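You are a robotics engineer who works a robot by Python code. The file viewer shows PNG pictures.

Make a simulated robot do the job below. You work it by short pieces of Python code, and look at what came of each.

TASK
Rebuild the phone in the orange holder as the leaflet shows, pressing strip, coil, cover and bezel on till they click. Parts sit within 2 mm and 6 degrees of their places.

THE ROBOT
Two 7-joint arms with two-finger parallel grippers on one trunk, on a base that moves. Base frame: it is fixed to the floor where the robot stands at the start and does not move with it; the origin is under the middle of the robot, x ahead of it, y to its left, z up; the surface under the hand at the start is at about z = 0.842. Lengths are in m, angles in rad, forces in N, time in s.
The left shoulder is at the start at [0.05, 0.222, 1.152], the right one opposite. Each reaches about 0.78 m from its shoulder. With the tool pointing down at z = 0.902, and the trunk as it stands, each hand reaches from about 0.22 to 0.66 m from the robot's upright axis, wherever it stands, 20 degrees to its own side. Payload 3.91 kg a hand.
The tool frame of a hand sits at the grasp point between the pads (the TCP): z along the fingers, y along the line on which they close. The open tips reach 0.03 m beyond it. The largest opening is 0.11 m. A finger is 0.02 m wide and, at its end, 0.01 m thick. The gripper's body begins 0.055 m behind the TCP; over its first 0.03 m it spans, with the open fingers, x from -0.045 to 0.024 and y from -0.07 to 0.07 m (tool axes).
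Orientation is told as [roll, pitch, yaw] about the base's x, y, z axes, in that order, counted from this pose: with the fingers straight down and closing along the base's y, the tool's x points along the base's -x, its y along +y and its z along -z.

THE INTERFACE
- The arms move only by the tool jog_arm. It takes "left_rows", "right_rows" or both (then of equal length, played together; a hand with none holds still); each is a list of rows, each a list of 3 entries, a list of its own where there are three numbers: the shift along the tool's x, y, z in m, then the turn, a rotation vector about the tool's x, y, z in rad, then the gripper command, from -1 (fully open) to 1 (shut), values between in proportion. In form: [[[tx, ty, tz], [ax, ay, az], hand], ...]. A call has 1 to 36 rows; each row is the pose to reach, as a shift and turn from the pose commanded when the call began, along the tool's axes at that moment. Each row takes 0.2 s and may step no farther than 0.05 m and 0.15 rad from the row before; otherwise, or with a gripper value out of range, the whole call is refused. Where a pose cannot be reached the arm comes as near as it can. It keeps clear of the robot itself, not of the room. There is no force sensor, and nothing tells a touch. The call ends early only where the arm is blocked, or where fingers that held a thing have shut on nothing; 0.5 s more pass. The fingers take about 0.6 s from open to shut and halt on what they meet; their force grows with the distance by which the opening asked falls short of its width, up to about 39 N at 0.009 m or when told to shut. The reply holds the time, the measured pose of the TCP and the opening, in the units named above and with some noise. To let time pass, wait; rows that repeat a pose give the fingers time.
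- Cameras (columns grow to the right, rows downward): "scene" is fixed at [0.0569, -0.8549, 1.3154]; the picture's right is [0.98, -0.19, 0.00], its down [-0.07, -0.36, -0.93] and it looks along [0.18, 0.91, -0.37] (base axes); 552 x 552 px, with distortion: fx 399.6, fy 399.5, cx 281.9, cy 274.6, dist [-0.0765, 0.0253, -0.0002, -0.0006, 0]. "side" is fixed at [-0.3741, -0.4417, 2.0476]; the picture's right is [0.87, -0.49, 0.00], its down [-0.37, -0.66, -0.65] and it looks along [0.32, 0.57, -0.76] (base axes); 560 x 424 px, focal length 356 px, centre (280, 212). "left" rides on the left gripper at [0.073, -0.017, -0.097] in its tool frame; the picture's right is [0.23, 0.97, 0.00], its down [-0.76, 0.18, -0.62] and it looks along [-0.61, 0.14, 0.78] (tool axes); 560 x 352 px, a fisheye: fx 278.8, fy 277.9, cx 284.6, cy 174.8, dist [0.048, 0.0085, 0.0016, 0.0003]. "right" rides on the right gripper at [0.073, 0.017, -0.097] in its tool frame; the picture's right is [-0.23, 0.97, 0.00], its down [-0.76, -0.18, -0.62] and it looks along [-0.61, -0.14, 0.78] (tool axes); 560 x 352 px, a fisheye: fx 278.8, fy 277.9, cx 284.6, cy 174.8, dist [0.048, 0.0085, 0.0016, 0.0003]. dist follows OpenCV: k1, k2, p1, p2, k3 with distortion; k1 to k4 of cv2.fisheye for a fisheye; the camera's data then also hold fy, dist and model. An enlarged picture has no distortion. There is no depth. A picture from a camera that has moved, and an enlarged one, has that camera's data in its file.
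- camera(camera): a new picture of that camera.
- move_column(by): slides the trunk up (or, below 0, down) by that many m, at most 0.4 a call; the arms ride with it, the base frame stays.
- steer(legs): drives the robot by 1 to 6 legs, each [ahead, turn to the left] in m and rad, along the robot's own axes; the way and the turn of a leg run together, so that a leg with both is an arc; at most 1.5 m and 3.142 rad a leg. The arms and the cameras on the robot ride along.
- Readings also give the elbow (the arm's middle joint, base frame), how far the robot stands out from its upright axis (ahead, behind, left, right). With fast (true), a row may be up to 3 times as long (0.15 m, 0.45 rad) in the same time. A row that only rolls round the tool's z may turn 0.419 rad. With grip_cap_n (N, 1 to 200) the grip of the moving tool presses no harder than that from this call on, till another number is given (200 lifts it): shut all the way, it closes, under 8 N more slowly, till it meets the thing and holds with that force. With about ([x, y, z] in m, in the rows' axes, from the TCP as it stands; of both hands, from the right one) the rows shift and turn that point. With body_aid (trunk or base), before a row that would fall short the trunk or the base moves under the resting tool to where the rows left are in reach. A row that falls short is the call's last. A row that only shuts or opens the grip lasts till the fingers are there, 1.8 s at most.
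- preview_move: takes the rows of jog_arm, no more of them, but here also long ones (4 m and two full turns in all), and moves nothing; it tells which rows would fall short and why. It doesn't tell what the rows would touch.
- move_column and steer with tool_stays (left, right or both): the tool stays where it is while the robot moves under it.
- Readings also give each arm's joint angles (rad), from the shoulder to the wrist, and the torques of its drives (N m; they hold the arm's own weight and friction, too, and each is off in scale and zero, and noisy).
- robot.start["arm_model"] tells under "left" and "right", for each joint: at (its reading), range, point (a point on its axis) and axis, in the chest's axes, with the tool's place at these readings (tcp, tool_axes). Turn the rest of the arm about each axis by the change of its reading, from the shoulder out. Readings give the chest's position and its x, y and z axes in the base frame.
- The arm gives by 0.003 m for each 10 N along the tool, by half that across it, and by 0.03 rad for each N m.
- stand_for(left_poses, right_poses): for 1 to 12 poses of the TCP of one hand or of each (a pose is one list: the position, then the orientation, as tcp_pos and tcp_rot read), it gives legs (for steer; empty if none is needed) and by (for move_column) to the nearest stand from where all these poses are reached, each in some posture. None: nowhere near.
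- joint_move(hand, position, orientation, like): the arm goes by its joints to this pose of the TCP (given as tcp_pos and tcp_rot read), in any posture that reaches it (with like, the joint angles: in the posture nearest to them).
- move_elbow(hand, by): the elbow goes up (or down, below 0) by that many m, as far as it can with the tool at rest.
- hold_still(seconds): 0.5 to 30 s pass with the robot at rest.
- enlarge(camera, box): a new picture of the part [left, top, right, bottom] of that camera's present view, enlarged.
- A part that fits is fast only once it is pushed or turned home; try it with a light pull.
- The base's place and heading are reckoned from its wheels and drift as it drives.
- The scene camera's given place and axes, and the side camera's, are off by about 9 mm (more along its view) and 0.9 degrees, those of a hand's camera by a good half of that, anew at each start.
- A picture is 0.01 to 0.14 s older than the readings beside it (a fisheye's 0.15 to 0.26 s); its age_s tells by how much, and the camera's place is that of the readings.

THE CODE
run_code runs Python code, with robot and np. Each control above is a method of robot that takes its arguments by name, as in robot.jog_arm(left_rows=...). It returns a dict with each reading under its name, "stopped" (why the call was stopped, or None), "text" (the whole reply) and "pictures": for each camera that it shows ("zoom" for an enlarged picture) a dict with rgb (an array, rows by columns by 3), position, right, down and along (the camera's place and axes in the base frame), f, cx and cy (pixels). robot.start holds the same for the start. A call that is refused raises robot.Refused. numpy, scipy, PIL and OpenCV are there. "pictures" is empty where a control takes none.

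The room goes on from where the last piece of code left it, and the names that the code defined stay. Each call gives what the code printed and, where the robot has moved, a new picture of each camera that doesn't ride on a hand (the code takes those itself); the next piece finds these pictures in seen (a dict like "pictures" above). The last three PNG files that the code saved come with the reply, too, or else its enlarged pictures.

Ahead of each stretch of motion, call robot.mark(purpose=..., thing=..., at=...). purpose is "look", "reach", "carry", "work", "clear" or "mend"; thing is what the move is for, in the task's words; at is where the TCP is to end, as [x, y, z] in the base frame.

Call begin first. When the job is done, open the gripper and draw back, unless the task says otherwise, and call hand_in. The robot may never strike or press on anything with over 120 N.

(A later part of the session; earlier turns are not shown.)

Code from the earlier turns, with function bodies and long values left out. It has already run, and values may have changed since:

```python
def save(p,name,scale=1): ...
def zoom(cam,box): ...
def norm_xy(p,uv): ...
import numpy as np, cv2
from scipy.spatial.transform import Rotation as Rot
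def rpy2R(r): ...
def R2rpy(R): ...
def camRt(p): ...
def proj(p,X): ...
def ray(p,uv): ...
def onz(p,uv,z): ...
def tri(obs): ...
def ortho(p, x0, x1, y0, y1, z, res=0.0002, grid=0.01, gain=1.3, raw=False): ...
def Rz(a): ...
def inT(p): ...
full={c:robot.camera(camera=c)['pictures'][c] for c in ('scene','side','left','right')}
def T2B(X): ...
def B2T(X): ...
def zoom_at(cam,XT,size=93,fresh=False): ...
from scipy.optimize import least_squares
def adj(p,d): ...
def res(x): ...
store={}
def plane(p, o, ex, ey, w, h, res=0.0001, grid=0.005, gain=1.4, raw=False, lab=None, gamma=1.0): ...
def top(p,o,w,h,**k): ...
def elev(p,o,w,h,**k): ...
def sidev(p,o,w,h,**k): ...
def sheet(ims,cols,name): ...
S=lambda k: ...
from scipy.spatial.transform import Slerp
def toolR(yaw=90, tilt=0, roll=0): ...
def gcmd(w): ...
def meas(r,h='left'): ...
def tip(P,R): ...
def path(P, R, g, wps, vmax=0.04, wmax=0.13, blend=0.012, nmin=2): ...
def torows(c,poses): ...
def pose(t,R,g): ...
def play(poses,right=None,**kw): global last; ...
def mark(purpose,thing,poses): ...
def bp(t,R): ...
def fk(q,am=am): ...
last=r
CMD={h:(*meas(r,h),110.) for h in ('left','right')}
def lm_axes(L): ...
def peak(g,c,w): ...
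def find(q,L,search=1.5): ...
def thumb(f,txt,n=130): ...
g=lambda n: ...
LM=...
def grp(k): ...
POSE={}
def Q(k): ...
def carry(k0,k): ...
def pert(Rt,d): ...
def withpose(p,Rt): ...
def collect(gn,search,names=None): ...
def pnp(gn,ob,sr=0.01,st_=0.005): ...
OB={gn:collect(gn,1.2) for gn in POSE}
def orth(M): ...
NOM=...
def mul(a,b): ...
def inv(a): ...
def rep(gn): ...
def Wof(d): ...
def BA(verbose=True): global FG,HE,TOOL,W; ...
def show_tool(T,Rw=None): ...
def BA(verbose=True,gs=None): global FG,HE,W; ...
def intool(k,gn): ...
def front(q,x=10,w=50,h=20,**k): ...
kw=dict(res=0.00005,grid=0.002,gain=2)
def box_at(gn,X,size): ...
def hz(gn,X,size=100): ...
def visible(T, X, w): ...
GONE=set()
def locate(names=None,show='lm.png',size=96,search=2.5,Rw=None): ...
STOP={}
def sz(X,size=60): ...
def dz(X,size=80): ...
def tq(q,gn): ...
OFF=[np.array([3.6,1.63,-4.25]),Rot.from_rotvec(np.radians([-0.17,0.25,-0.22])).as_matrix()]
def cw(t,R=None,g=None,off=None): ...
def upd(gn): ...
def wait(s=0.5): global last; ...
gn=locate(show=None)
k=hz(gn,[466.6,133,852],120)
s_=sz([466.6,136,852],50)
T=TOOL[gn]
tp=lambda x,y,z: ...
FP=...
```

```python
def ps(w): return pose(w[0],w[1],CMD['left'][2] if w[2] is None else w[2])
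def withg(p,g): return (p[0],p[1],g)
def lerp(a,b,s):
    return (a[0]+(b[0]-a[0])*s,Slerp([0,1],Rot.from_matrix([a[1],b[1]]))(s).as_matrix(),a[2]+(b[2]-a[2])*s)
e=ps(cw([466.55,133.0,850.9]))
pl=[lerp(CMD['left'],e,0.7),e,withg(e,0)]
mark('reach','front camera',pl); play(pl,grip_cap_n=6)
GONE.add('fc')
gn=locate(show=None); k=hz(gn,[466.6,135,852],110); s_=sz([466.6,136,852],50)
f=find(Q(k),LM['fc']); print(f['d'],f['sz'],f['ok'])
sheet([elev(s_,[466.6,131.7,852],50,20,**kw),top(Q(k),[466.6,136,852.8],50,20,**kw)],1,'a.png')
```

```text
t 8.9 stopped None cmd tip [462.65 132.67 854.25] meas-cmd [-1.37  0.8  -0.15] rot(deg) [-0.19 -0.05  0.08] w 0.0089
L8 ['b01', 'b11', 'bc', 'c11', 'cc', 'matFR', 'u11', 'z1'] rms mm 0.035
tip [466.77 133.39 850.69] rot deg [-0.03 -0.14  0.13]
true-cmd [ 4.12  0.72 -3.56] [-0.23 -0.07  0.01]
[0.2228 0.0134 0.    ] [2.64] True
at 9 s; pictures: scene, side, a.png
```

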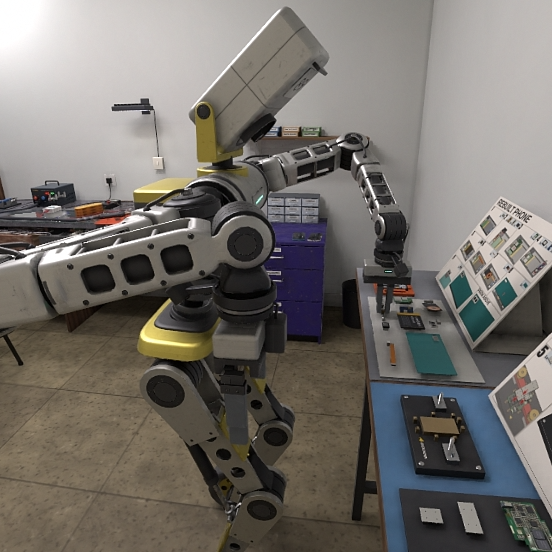

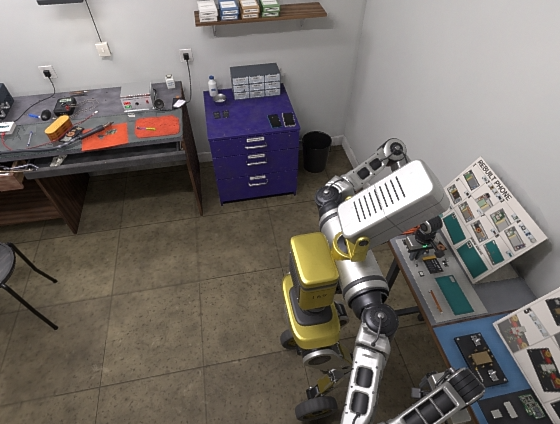

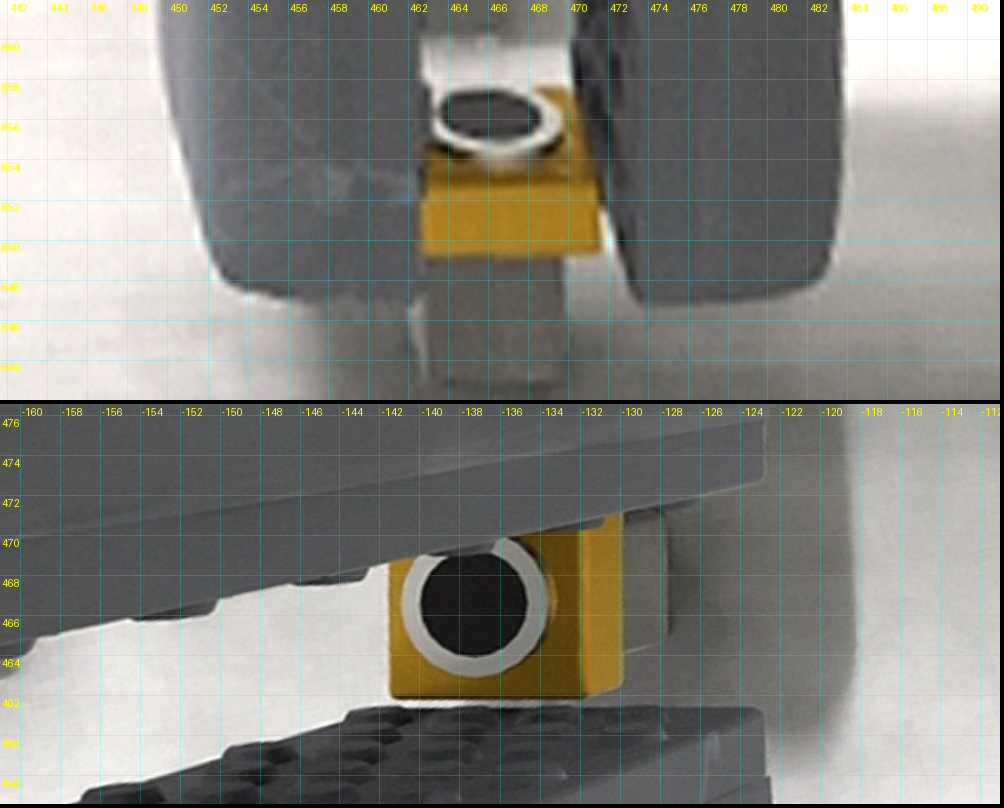

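```python
def path(P,R,g,wps,vmax=0.04,wmax=0.13,blend=0.012,nmin=4,up=(0.2,0.6),dn=(0.65,0.3,0.08)):
    pts=[tip(P,R)/1000];Rs=[R];gs=[g]
    for w in wps:
        pts.append(np.array(w[0],float)/1000);Rs.append(Rs[-1] if w[1] is None else w[1]);gs.append(gs[-1] if w[2] is None else w[2])
    L=[max(np.linalg.norm(pts[i+1]-pts[i])/vmax,Rot.from_matrix(Rs[i].T@Rs[i+1]).magnitude()/wmax,1e-4) for i in range(len(wps))]
    s=np.r_[0,np.cumsum(L)]; pts=np.array(pts); sl=Slerp(s,Rot.from_matrix(Rs))
    m=max(0,int(np.ceil(s[-1]-sum(up)-sum(dn))),nmin-len(up)-len(dn)); v=np.r_[up,np.ones(m),dn]; xs_=np.cumsum(v)/v.sum()*s[-1]
    out=[]
    for x in xs_:
        x=min(max(x,0),s[-1]); b=min(blend/vmax,x,s[-1]-x); xs=np.linspace(x-b,x+b,9)
        p=np.array([np.interp(xs,s,pts[:,j]).mean() for j in range(3)]); Rk=sl(x).as_matrix()
        out.append((p-Rk[:,2]*0.03,Rk,float(gs[min(len(gs)-1,int(np.searchsorted(s,x-1e-9)))])))
    return out
def intoolpt(gn,X): T=TOOL[gn]; return T[0].T@(np.array(X)/1000-T[1])*1000
def fromtool(gn,x): T=TOOL[gn]; return (T[0]@(np.array(x)/1000)+T[1])*1000
held=intoolpt(gn,LM['fc']['X']+f['d']); print(held); upd(gn)
pl=path(*CMD['left'],[cw([466.7,133.4,872]),cw([472,165,886]),cw([505,395,886]),cw([508.8,420,876])])
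mark('carry','front camera',pl); play(pl); wait(0.7)
gn=locate(); p=full['left']; save(p,'a.png',2)
k=hz(gn,[520,418,851],130); top(Q(k),[520,416,850.5],50,66,res=0.00006,grid=0.002,gain=1.6).save('b.png')
```

```text
[-3.3251 -0.0017 26.903 ]
t 11.7 stopped None cmd tip [504.68 419.28 879.56] meas-cmd [0.06 0.04 0.54] rot(deg) [ 0.06 -0.13  0.1 ] w 0.0088
t 12.4 meas-cmd [ 0.18 -0.34  0.44] w 0.0088
L9 ['dk0', 'dk1', 'ypg'] rms mm 0.022
tip [509.08 419.89 875.35] rot deg [ 0.33 -0.06  0.02]
true-cmd [ 4.4   0.6  -4.22] [ 0.1  -0.13  0.02]
at 12 s; pictures: scene, side, lm.png, a.png, b.png
```

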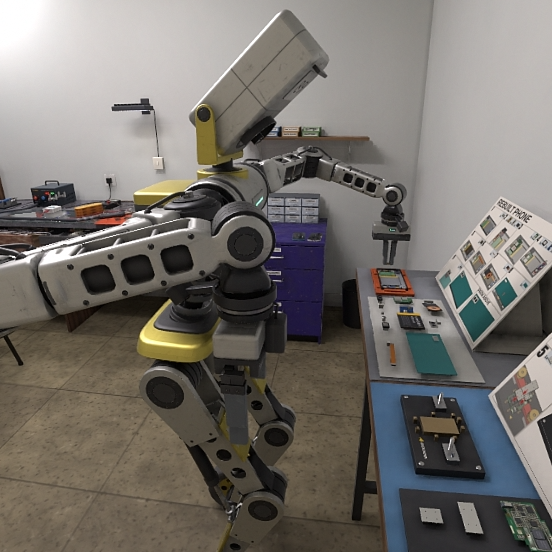

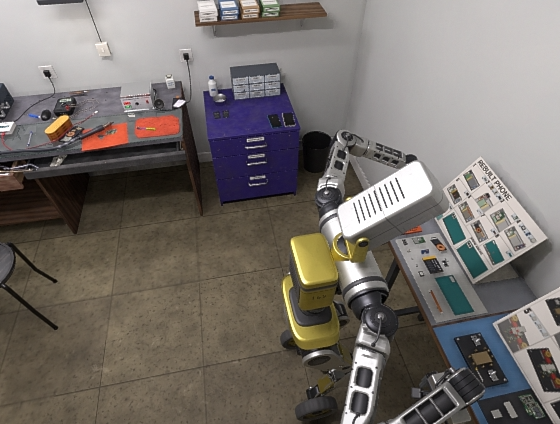

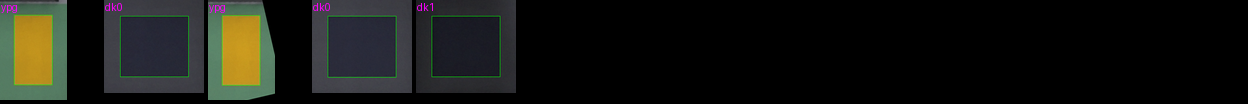

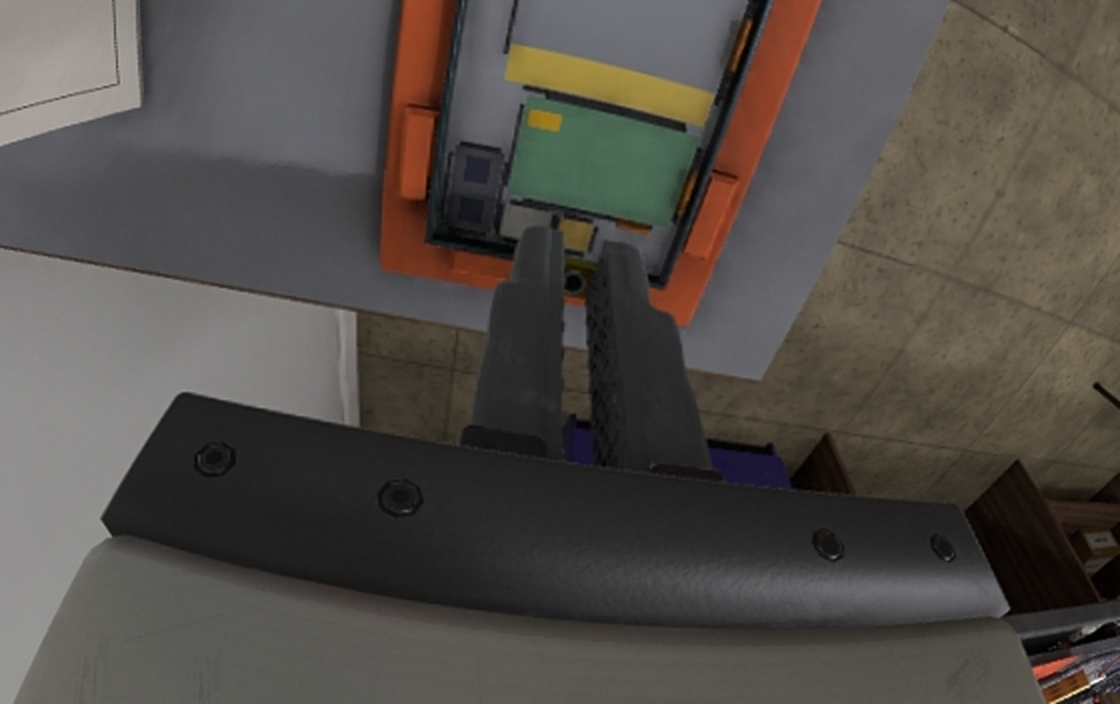

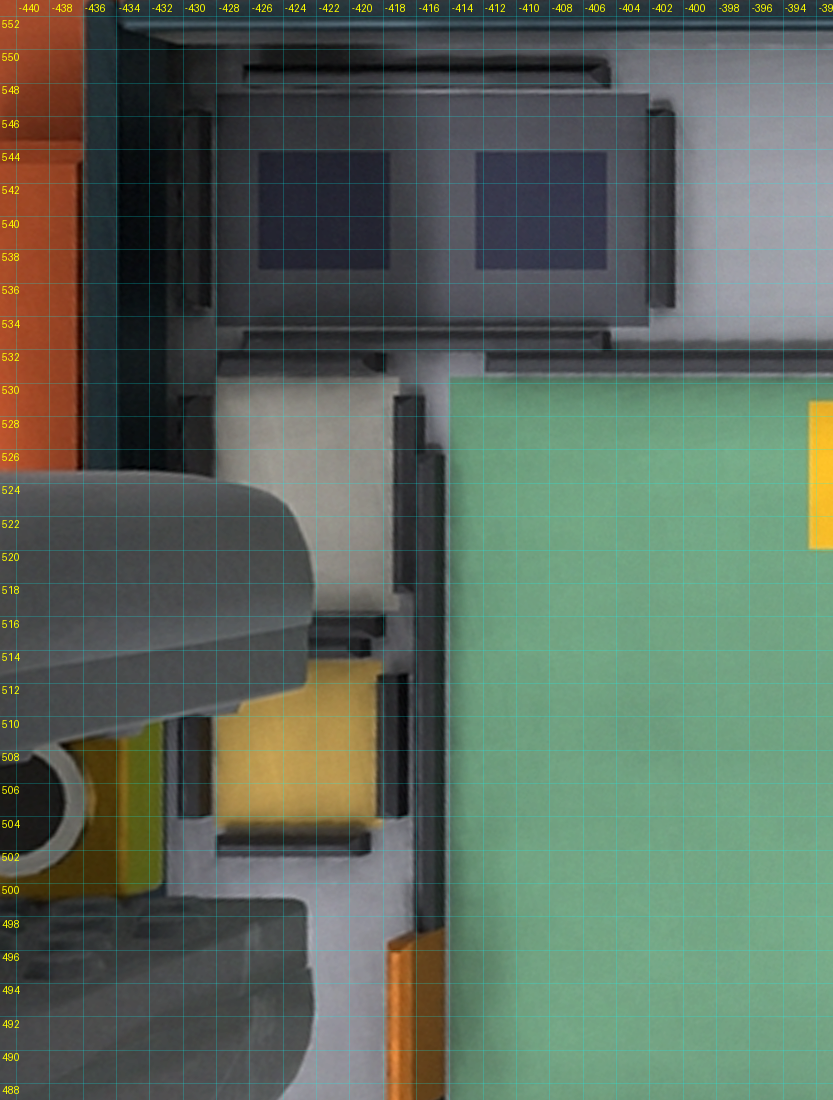

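```python
new=dict(y11=([537.4,381],(-1,-1),3.5),y01=([481.4,381],(1,-1),3.5),g11=([530.4,414],(-1,-1),2),g01=([480.4,414],(1,-1),2),g00=([480.4,384],(1,1),2),g10=([530.4,384],(-1,1),2))
for n,(x,s__,l) in new.items(): LM[n]=dict(k='cor',s=s__,X=np.array(x+[850.5]),len=l)
ks=[hz(gn,X,110) for X in ([530,378,850.5],[487,378,850.5],[487,408,850.5])]
ims=[]
for kk in ks+[k,'L_top']:
    for n in new:
        f=find(Q(kk),LM[n],0.7)
        if f: print(kk,n,np.round(f['d'],2),f['st']); ims.append(thumb(f,kk+n))
sheet(ims,8,'a.png')
s_=sz([509,415,865],50)
sheet([front(tq(s_,gn),**kw),elev(s_,[500,414.3,855],50,20,**kw),elev(s_,[500,431,855],50,20,**kw)],1,'b.png')
sheet([top(Q(ks[1]),[487,375,850.5],40,30,res=0.00006,grid=0.002,gain=1.6),top(Q(ks[2]),[487,408,850.5],40,30,res=0.00006,grid=0.002,gain=1.6)][::-1],2,'c.png')
```

```text
L9_3 y11 [-0.04 -0.02  0.  ] 9.2
L9_3 g11 [-0.04  0.02  0.  ] 4.8
L9_3 g10 [-0.05 -0.    0.  ] 6.9
L9_4 y01 [-0.11  0.02  0.  ] 6.9
L9_4 g00 [0.23 0.04 0.  ] 2.2
L9_5 y01 [-0.06 -0.01  0.  ] 7.4
L9_5 g01 [ 0.29 -0.01  0.  ] 2.6
L9_5 g00 [0.31 0.01 0.  ] 2.6
L9_2 g11 [-0.03  0.01  0.  ] 4.4
L9_2 g10 [-0.05 -0.01  0.  ] 6.6
L_top y11 [ 0.03 -0.04  0.  ] 3.3
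L_top y01 [ 0.41 -0.09  0.  ] 3.8
L_top g11 [-0.03 -0.01  0.  ] 2.0
L_top g01 [-0.56  0.57  0.  ] 0.9
L_top g00 [-0.48 -0.71  0.  ] 0.9
L_top g10 [-0.  -0.7  0. ] 3.0
at 12 s; pictures: a.png, b.png, c.png
```

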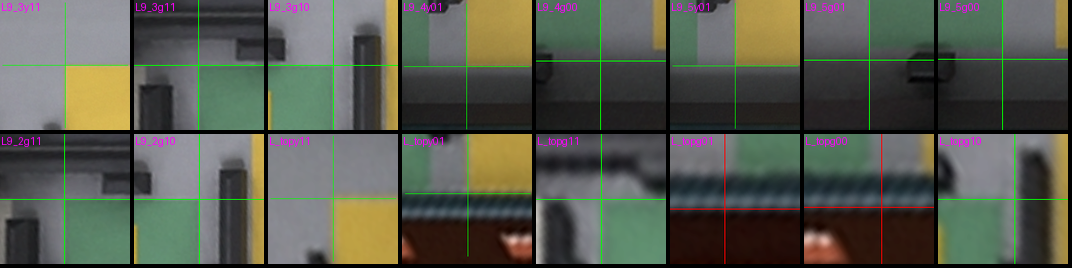

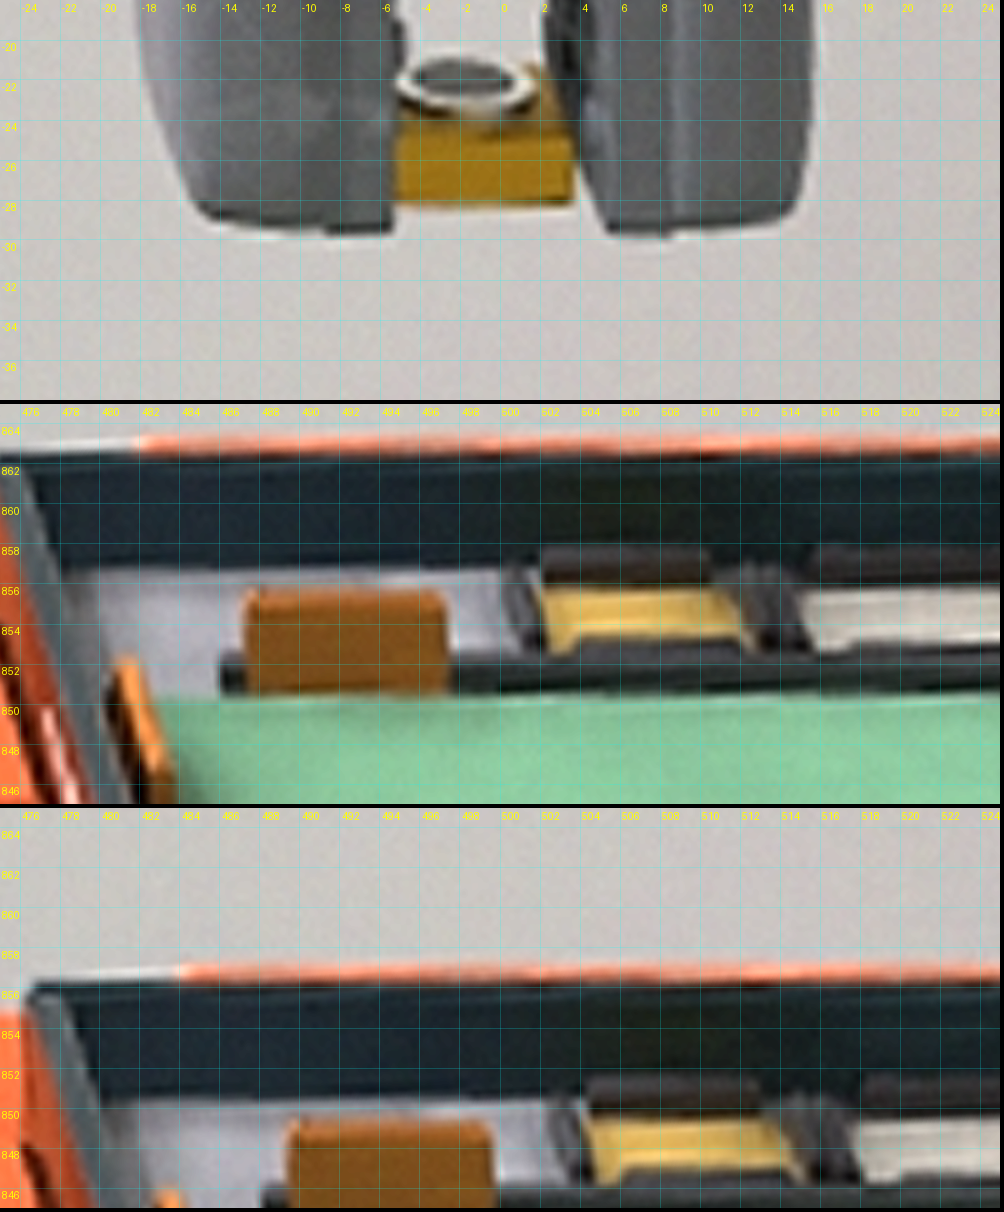

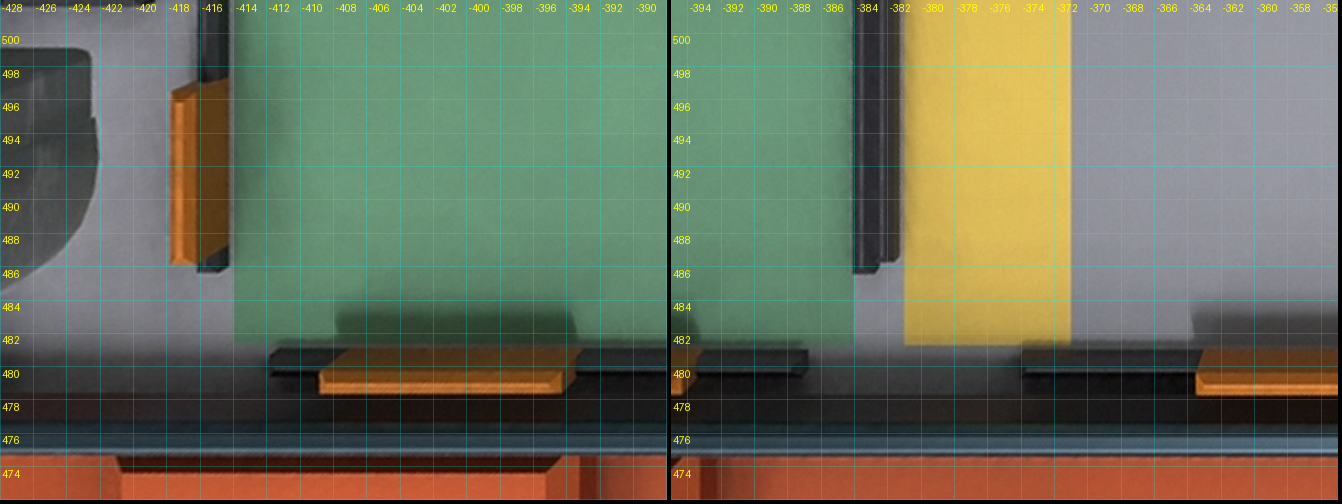

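```python
for n in ('g01','g00','y01'): LM[n]['X'][0]=481.33
for n in ('g11','g10','y11'): LM[n]['X'][0]-=0.04
LM['y00']=dict(k='cor',s=(1,1),X=np.array([481.33,371,850.5]),len=3.5)
def refind(gn,L,x,search=1.5,k=None):
    L=dict(L,X=fromtool(gn,x)); k=k or hz(gn,L['X'],96); f=find(Q(k),L,search); print('held',np.round(L['X']+f['d'],2),'moved',np.round(f['d'],2),f['sz'],f['ok']); return intoolpt(gn,L['X']+f['d']),k,f
held,k,f=refind(gn,LM['fc'],held); upd(gn)
def tipfor(x,X,z,R=None):
    R=toolR() if R is None else R; d=R@(np.array(x)-[0,0,30]); return [X[0]-d[0],X[1]-d[1],z]
t=tipfor(held,[508.37,423.0],856.3); print(t)
pl=path(*CMD['left'],[cw(t)],vmax=0.012,dn=(0.7,0.35,0.13,0.03))
mark('carry','front camera',pl); play(pl); wait(0.5)
gn=locate(); held,k,f=refind(gn,LM['fc'],held); s_=sz([509,415,860],50)
sheet([front(tq(s_,gn),**kw),top(Q(k),[508,418,850.5],50,30,**kw)],1,'a.png')
```

```text
held [509.05 423.19 878.46] moved [-0.03 -0.    0.  ] [2.65] True
[np.float64(508.40165028760714), np.float64(419.67660662494455), 856.3]
t 13.7 stopped None cmd tip [504.   419.07 860.52] meas-cmd [1.15 0.36 1.08] rot(deg) [-0.07 -0.19 -0.06] w 0.0088
t 14.2 meas-cmd [1.02 0.42 0.98] w 0.0088
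L10 ['dk0', 'dk1', 'g00', 'g01', 'g10', 'g11', 'y00', 'y01', 'y11', 'ypg'] rms mm 0.152
tip [508.22 419.62 855.86] rot deg [-0.   -0.2   0.03]
true-cmd [ 4.22  0.54 -4.65] [ 0.1  -0.34  0.05]
held [508.18 422.94 858.96] moved [-0. -0.  0.] [2.64] True
at 14 s; pictures: scene, side, lm.png, a.png
```

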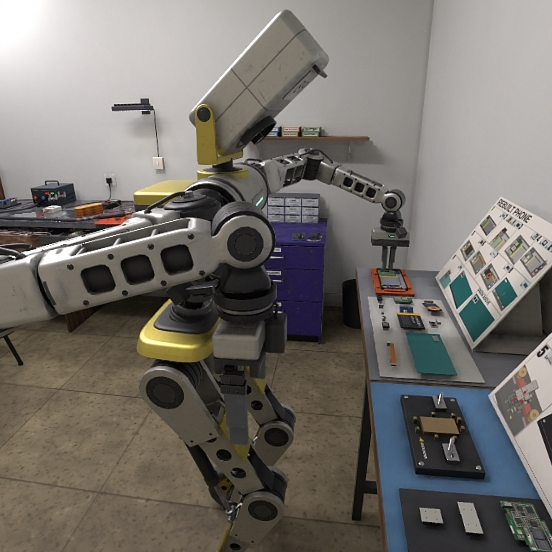

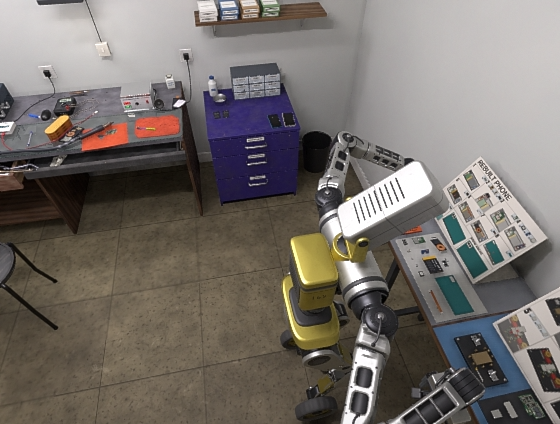

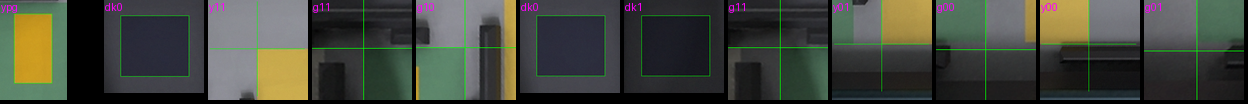

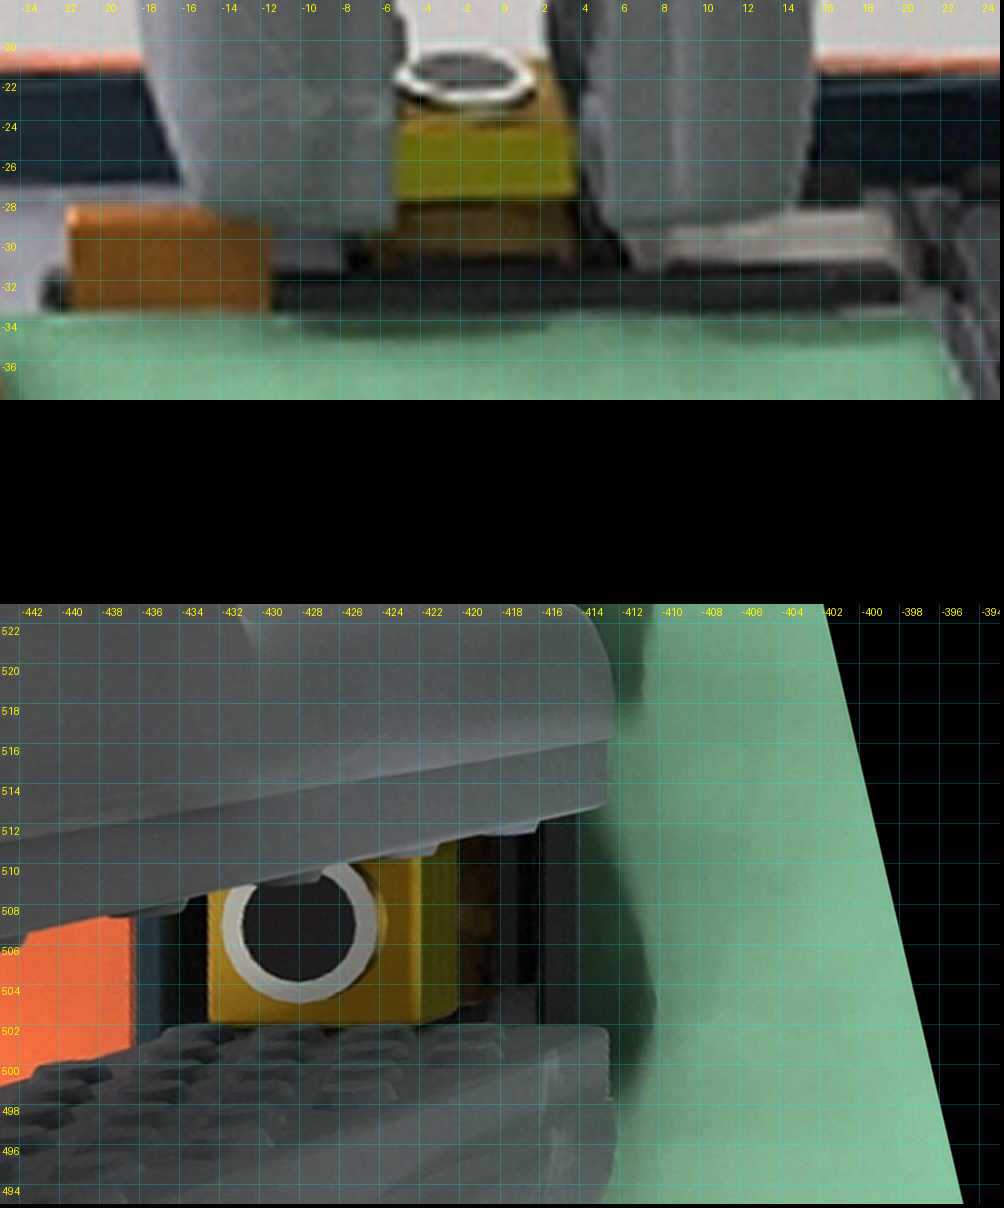

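```python
def pnp(gn,ob,sr=0.01,st_=0.005):
    def r_(d):
        Rt=pert(POSE[gn],d)
        return np.r_[np.concatenate([(proj(withpose(store[k],Rt),LM[n]['X']/1000)-f['uv'])/store[k]['f']*np.linalg.norm(LM[n]['X']/1000-Rt[1])/0.00015/LM[n].get('w',1) for k,n,f in ob]),d[:3]/st_/3,d[3:]/sr/3]
    s=least_squares(r_,np.zeros(6),loss='soft_l1',x_scale=0.001)
    s=least_squares(r_,s.x,loss='cauchy',f_scale=0.45,x_scale=0.001); POSE[gn]=pert(POSE[gn],s.x); return s
gn=locate(show=None); held,k,f=refind(gn,LM['fc'],held); upd(gn)
e=np.array(fromtool(gn,held)[:2])-[508.37,423.0]; print(e)
if np.abs(e).max()<0.3:
    pl=[withg(CMD['left'],15)]
    mark('clear','front camera',pl); play(pl)
    gn=locate(show=None); k=hz(gn,[508.4,423,853],96); s_=sz([509,415,860],50)
    L=dict(LM['fc'],X=np.array([508.37,423,855.0])); f=find(Q(k),L,3); print(f['d'],f['sz'],f['ok']); f2=find(s_,L,3); print(f2['d'],f2['ok'], tri([(Q(k),f['uv']),(s_,f2['uv'])]))
    sheet([elev(s_,[508.4,418,855],50,20,**kw),top(Q(k),[508,421,854],50,30,**kw)],1,'a.png')
```

```text
L11 ['dk0', 'dk1', 'g00', 'g01', 'g10', 'g11', 'y00', 'y01', 'y11', 'ypg'] rms mm 0.173
tip [508.2  419.54 856.05] rot deg [-0.17 -0.23  0.04]
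true-cmd [ 4.2   0.46 -4.47] [-0.07 -0.36  0.06]
held [508.15 422.87 859.14] moved [-0. -0.  0.] [2.64] True
[-0.2228 -0.1326]
t 14.8 stopped None cmd tip [504.   419.07 860.52] meas-cmd [0.99 0.52 1.08] rot(deg) [-0.07 -0.19  0.06] w 0.015
L12 ['dk0', 'dk1', 'g00', 'g01', 'g10', 'y00', 'y01', 'y11', 'ypg'] rms mm 0.19
tip [508.22 419.54 856.11] rot deg [-0.36 -0.29 -0.  ]
true-cmd [ 4.22  0.47 -4.4 ] [-0.25 -0.43  0.02]
[-0.1359 -0.2137  0.    ] [2.64] True
[-0.0553 -0.1641  0.    ] False (array([0.5083, 0.4227, 0.855 ]), [array([-0.3, -0.2]), array([-0.1, -0. ])])
at 15 s; pictures: scene, side, a.png
```

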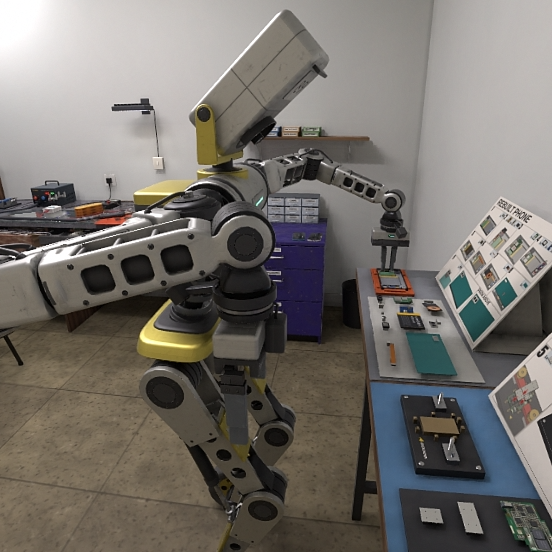

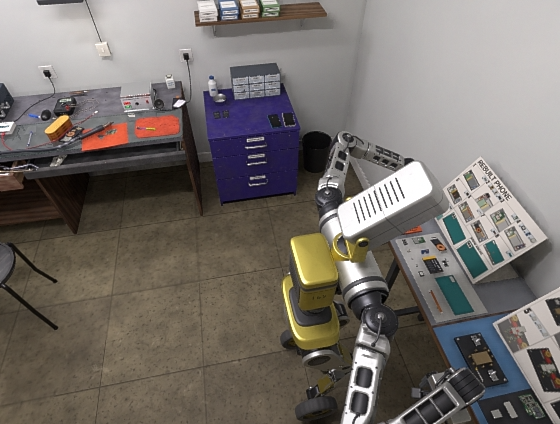

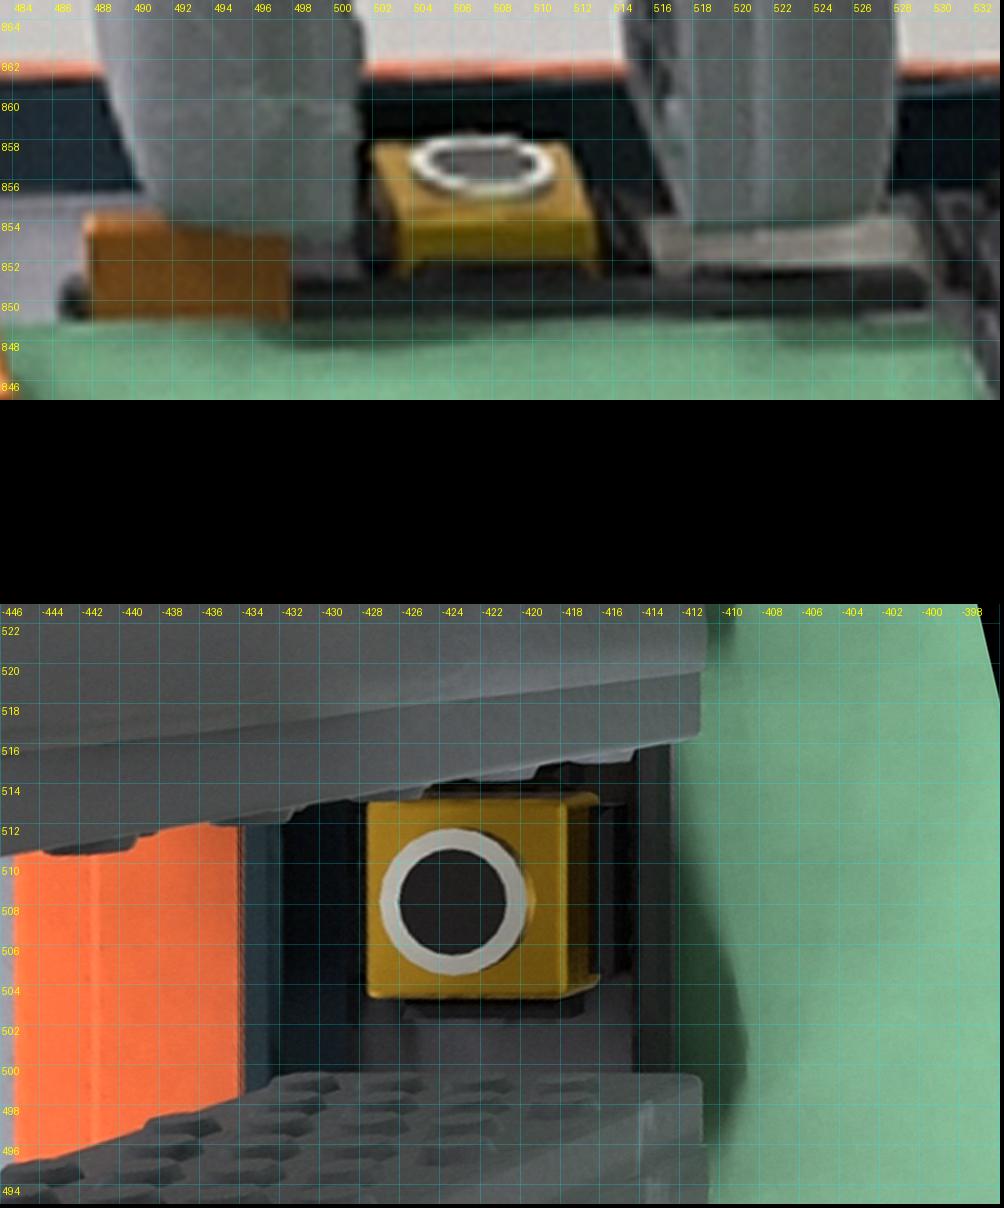

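```python
LM['fcP']=dict(LM['fc'],X=np.array([508.25,422.78,855.0]))
GONE|={'g00','g01'}
HIST=['L7','L8','L11']
def offat(t):
    ws=[];os_=[];rs=[]
    for g_ in HIST:
        c=STOP[g_][0]; tt=tip(TOOL[g_][1],TOOL[g_][0]); ws.append(1/(15**2+np.sum((tt-t)**2))**1.5); os_.append(tt-tip(*c[:2])); rs.append(Rot.from_matrix(TOOL[g_][0]@c[1].T).as_rotvec())
    ws=np.array(ws)/sum(ws); return [ws@np.array(os_),Rot.from_rotvec(ws@np.array(rs)).as_matrix()]
def transfer(t,R=None,g=None,zt=884,g0=None,rise=16,down=(14,5,1.4,0.25,0),adir=(0,0,1),off=None):
    c=CMD['left']; t0=tip(*c[:2]); e=cw(t,R,g,off or offat(np.array(t,float))); adir=np.array(adir,float)
    a=t0+[0,0,rise]; b=e[0]+adir*down[0]; b2=e[0]+adir*(down[0]+6); d=b2-a; d[2]=0; n=np.linalg.norm(d); d=d/n*min(30,n/3)
    zt=max(zt+3.8,a[2],b2[2])
    wps=[(a,None,g0),(np.r_[(a+d)[:2],zt],None,g),(np.r_[(b2-d)[:2],zt],e[1],g),(b2,e[1],g),(b,e[1],g)]
    pl=path(*c,wps,up=(0.1,0.35,0.7),dn=(0.8,0.55,0.35),blend=0.008)
    return pl+[pose(e[0]+adir*h,e[1],pl[-1][2]) for h in down[1:]]
pl=transfer([466.52,169.7,851.1],g=22)
for p_ in pl: print(np.round(tip(*p_[:2]),1),p_[2])
mark('reach','earpiece',pl); play(pl); wait(0.5)
gn=locate(); HIST.append(gn); upd(gn); k=hz(gn,[466.5,172,852],110); s_=sz([466.6,172,852],50)
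sheet([front(tq(s_,gn),**kw),top(Q(k),[466.5,172.7,852.9],50,24,**kw)],1,'a.png')
```

```text
[504.  419.1 864.1] 15.0
[503.7 417.  875.1] 22.0
[500.2 395.9 885.3] 22.0
[494.4 361.2 887.8] 22.0
[488.5 326.  887.8] 22.0
[482.7 290.8 887.8] 22.0
[476.8 255.6 887.8] 22.0
[471.  220.4 887.8] 22.0
[466.4 192.8 885. ] 22.0
[463.5 175.2 877.1] 22.0
[462.5 169.2 868.6] 22.0
[462.5 169.2 859.6] 22.0
[462.5 169.2 856. ] 22.0
[462.5 169.2 854.8] 22.0
[462.5 169.2 854.6] 22.0
t 18.2 stopped None cmd tip [462.51 169.17 854.56] meas-cmd [0.91 0.82 0.24] rot(deg) [-0.21 -0.12 -0.02] w 0.0219
t 18.7 meas-cmd [0.94 0.73 0.24] w 0.0219
L13 ['b01', 'b11', 'bc', 'c11', 'cc', 'ear', 'm11', 'matFR', 'mc', 'rl0', 'u11'] rms mm 0.049
tip [467.77 169.41 850.41] rot deg [-0.01 -0.14  0.09]
true-cmd [ 5.26  0.24 -4.15] [-0.22 -0.15  0.03]
at 19 s; pictures: scene, side, lm.png, a.png
```

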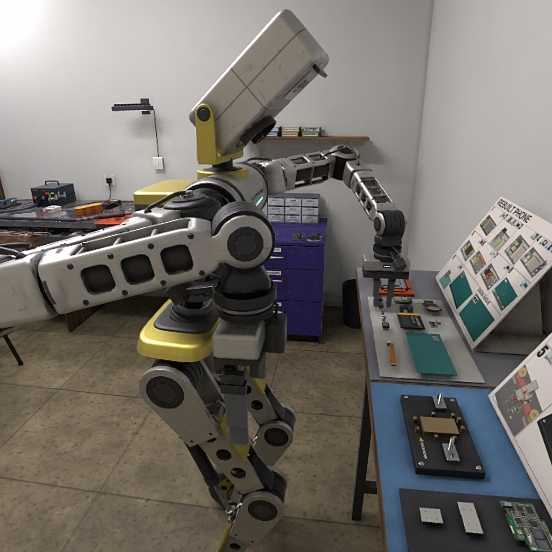

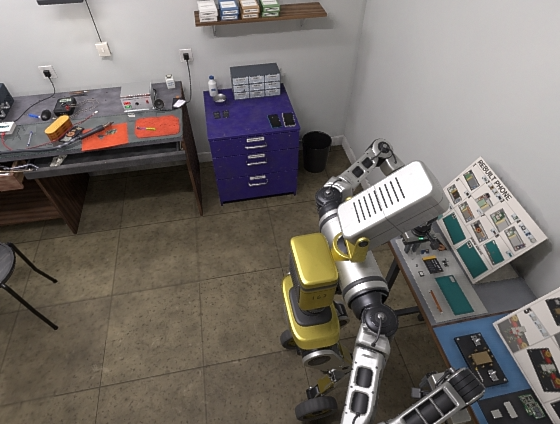

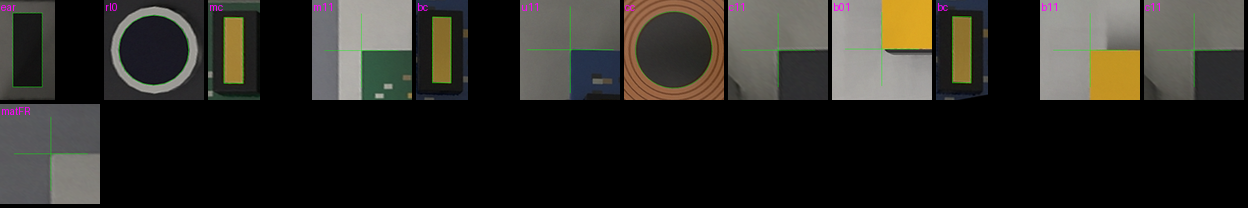

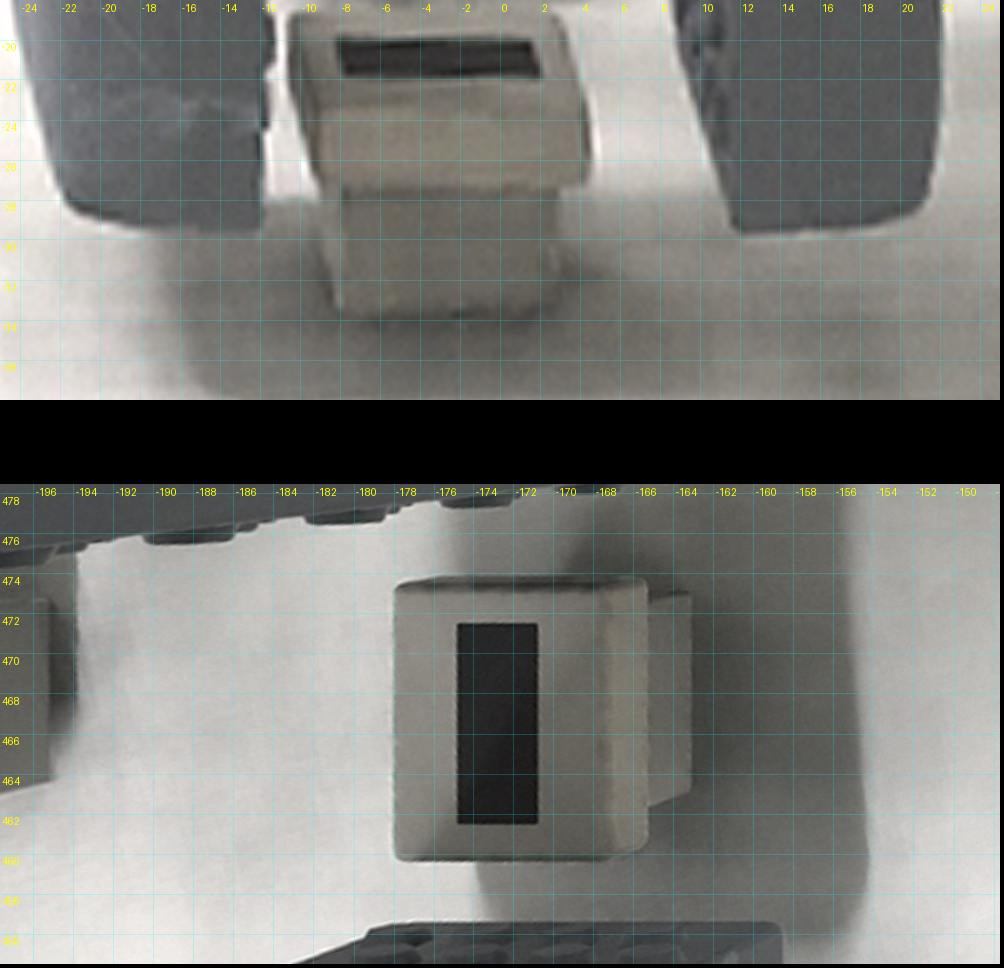

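```python
def close_at(t,thing,R=None,cap=6):
    e=ps(cw(t,R)); pl=[lerp(CMD['left'],e,0.7),e,withg(e,0)]
    mark('reach',thing,pl); play(pl,grip_cap_n=cap)
close_at([466.55,169.6,851.0],'earpiece')
GONE.add('ear')
gn=locate(show=None); HIST.append(gn)
held,k,f=refind(gn,LM['ear'],intoolpt(gn,LM['ear']['X']),1.0); print(held)
assert 0.011<last['left_grip_width']<0.0145
held[1]=0
t=tipfor(held,[523.37,422.5],860)
pl=transfer(t,down=(10,4,1.2,0.2,0)); mark('carry','earpiece',pl); play(pl); wait(0.5)
gn=locate(); HIST.append(gn); upd(gn); h2,k,f=refind(gn,LM['ear'],held,1.0); s_=sz([523,415,860],50)
sheet([front(tq(s_,gn),**kw),top(Q(k),fromtool(gn,held),50,24,**kw)],1,'a.png')
```

```text
t 20.7 stopped None cmd tip [461.29 169.36 855.15] meas-cmd [-1.18  0.58 -0.45] rot(deg) [-0.39  0.2   0.01] w 0.0135
L14 ['b01', 'b11', 'bc', 'c11', 'cc', 'm11', 'matFR', 'mc', 'u11'] rms mm 0.052
tip [465.37 170.08 851.71] rot deg [-0.11  0.35  0.1 ]
true-cmd [ 4.08  0.72 -3.44] [-0.33  0.2   0.13]
held [465.39 172.71 853.11] moved [-1.13 -0.01  0.  ] [10.06  4.05] True
[-2.6217 -0.016  28.5953]
t 23.9 stopped None cmd tip [519.17 419.41 864.46] meas-cmd [0.25 1.12 0.14] rot(deg) [-0.24 -0.02  0.04] w 0.0136
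t 24.4 meas-cmd [0.19 0.99 0.24] w 0.0136
L15 ['dk0', 'g10', 'y00', 'y01', 'y11', 'ypg'] rms mm 0.012
tip [523.5  420.26 860.49] rot deg [-0.17  0.25  0.03]
true-cmd [ 4.32  0.85 -3.97] [-0.24 -0.12  0.09]
held [523.52 422.92 861.89] moved [0.02 0.03 0.  ] [10.14  4.05] True
at 24 s; pictures: scene, side, lm.png, a.png
```

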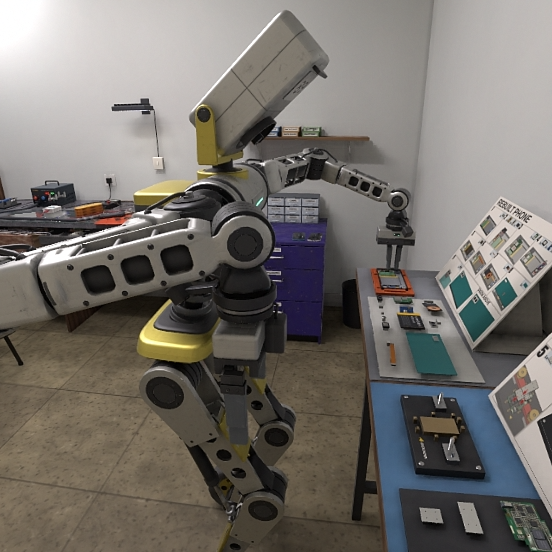

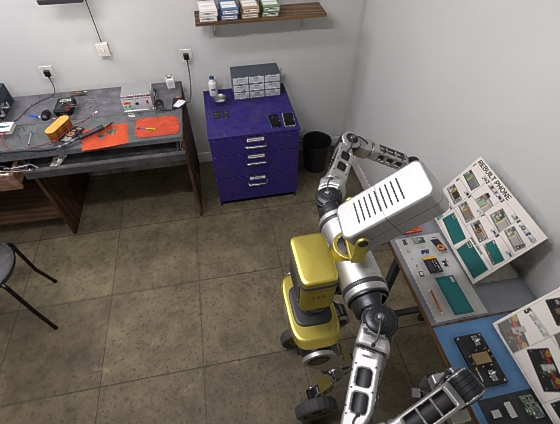

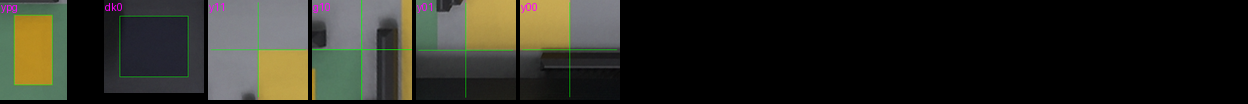

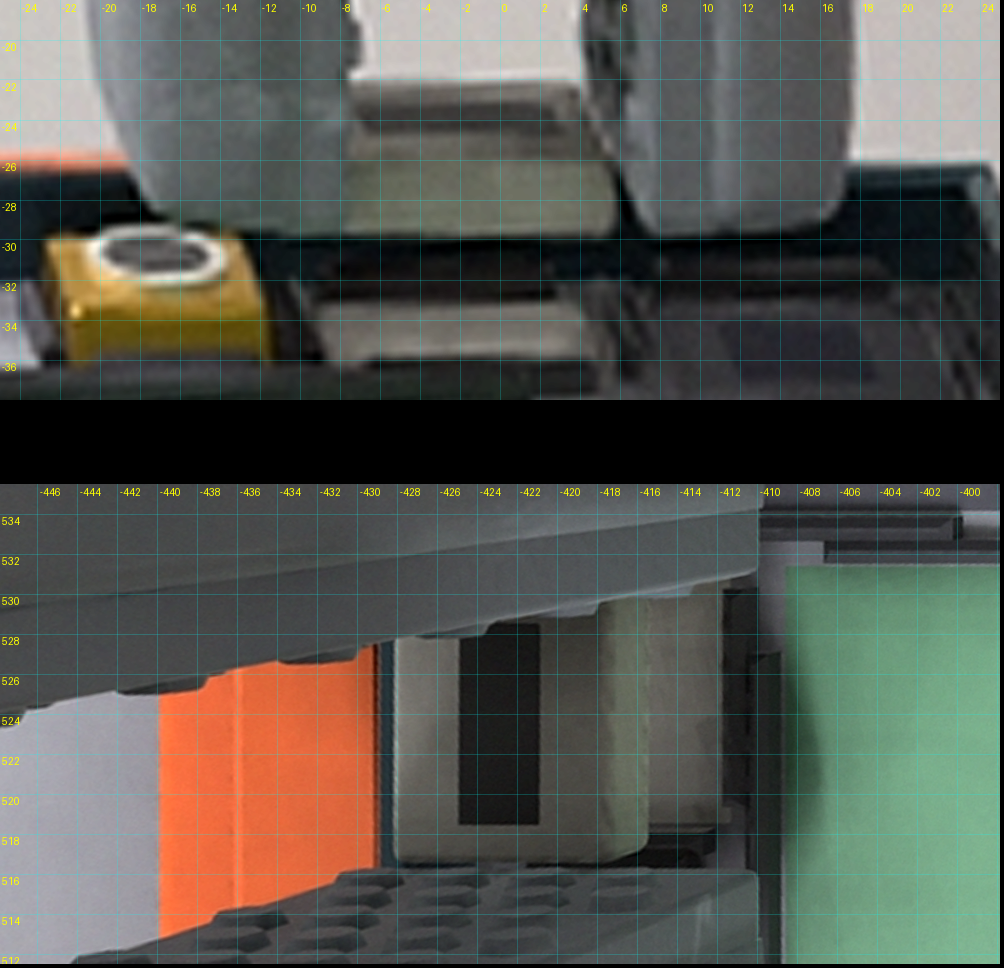

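```python
def nudge(d,purpose,thing,prof=(0.35,0.8,0.97,1),dR=None,w=0.5):
    c=CMD['left']; R=c[1] if dR is None else dR@c[1]; e=pose(tip(*c[:2])+np.array(d,float),R,c[2]); pl=[lerp(c,e,s) for s in prof]
    mark(purpose,thing,pl); play(pl)
    if w: wait(w)
def ttip(gn): return tip(TOOL[gn][1],TOOL[gn][0])
def release(w,thing):
    pl=[withg(CMD['left'],w)]; mark('clear',thing,pl); play(pl)
def check(gn,L,X,search=2.5):
    L=dict(L,X=np.array(X,float)); k=hz(gn,X,96); s_=sz(X,50); f=find(Q(k),L,search); f2=find(s_,L,search)
    P,e=tri([(Q(k),f['uv']),(s_,f2['uv'])]); print('hand d',np.round(f['d'],2),f['sz'],f['ok'],'scene d',np.round(f2['d'],2),f2['ok'],'tri-X',np.round(P*1000-X,2)); return k,s_,L['X']+f['d']
held=h2; tgt=np.array([523.37,422.5])
nudge(np.r_[tgt-fromtool(gn,held)[:2],855.8-ttip(gn)[2]],'carry','earpiece')
gn=locate(show=None); HIST.append(gn); held,k,f=refind(gn,LM['ear'],held,1.0); e=fromtool(gn,held)[:2]-tgt; print('err',e)
if np.abs(e).max()<0.35:
    release(19,'earpiece'); gn=locate(show=None); k,s_,X=check(gn,LM['ear'],[*tgt,854.3])
    sheet([elev(s_,[523.4,417,855],50,20,**kw),top(Q(k),[523,421,854.3],50,30,**kw)],1,'a.png')
```

```text
t 25.3 stopped None cmd tip [519.03 419.   859.77] meas-cmd [ 0.56  0.81 -0.87] rot(deg) [-0.13 -0.02  0.15] w 0.0136
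t 25.8 meas-cmd [ 0.59  0.65 -0.87] w 0.0136
L16 ['dk0', 'g10', 'y00', 'y01', 'y11', 'ypg'] rms mm 0.023
tip [523.46 420.18 855.82] rot deg [-0.21  0.4   0.02]
true-cmd [ 4.43  1.19 -3.95] [-0.28  0.03  0.08]
held [523.48 422.84 857.22] moved [-0. -0.  0.] [10.13  4.05] True
err [0.1103 0.3384]
t 26.9 stopped None cmd tip [519.03 419.   859.77] meas-cmd [ 0.68  0.68 -0.77] rot(deg) [-0.24 -0.02  0.04] w 0.0182
L17 ['dk0', 'g10', 'y00', 'y01', 'y11', 'ypg'] rms mm 0.021
tip [523.48 420.2  855.56] rot deg [-0.54  0.5   0.04]
true-cmd [ 4.45  1.2  -4.21] [-0.61  0.13  0.1 ]
hand d [0.13 0.18 0.  ] [10.04  4.03] True scene d [0.14 0.69 0.  ] True tri-X [0.1  0.09 0.2 ]
at 27 s; pictures: scene, side, a.png
```

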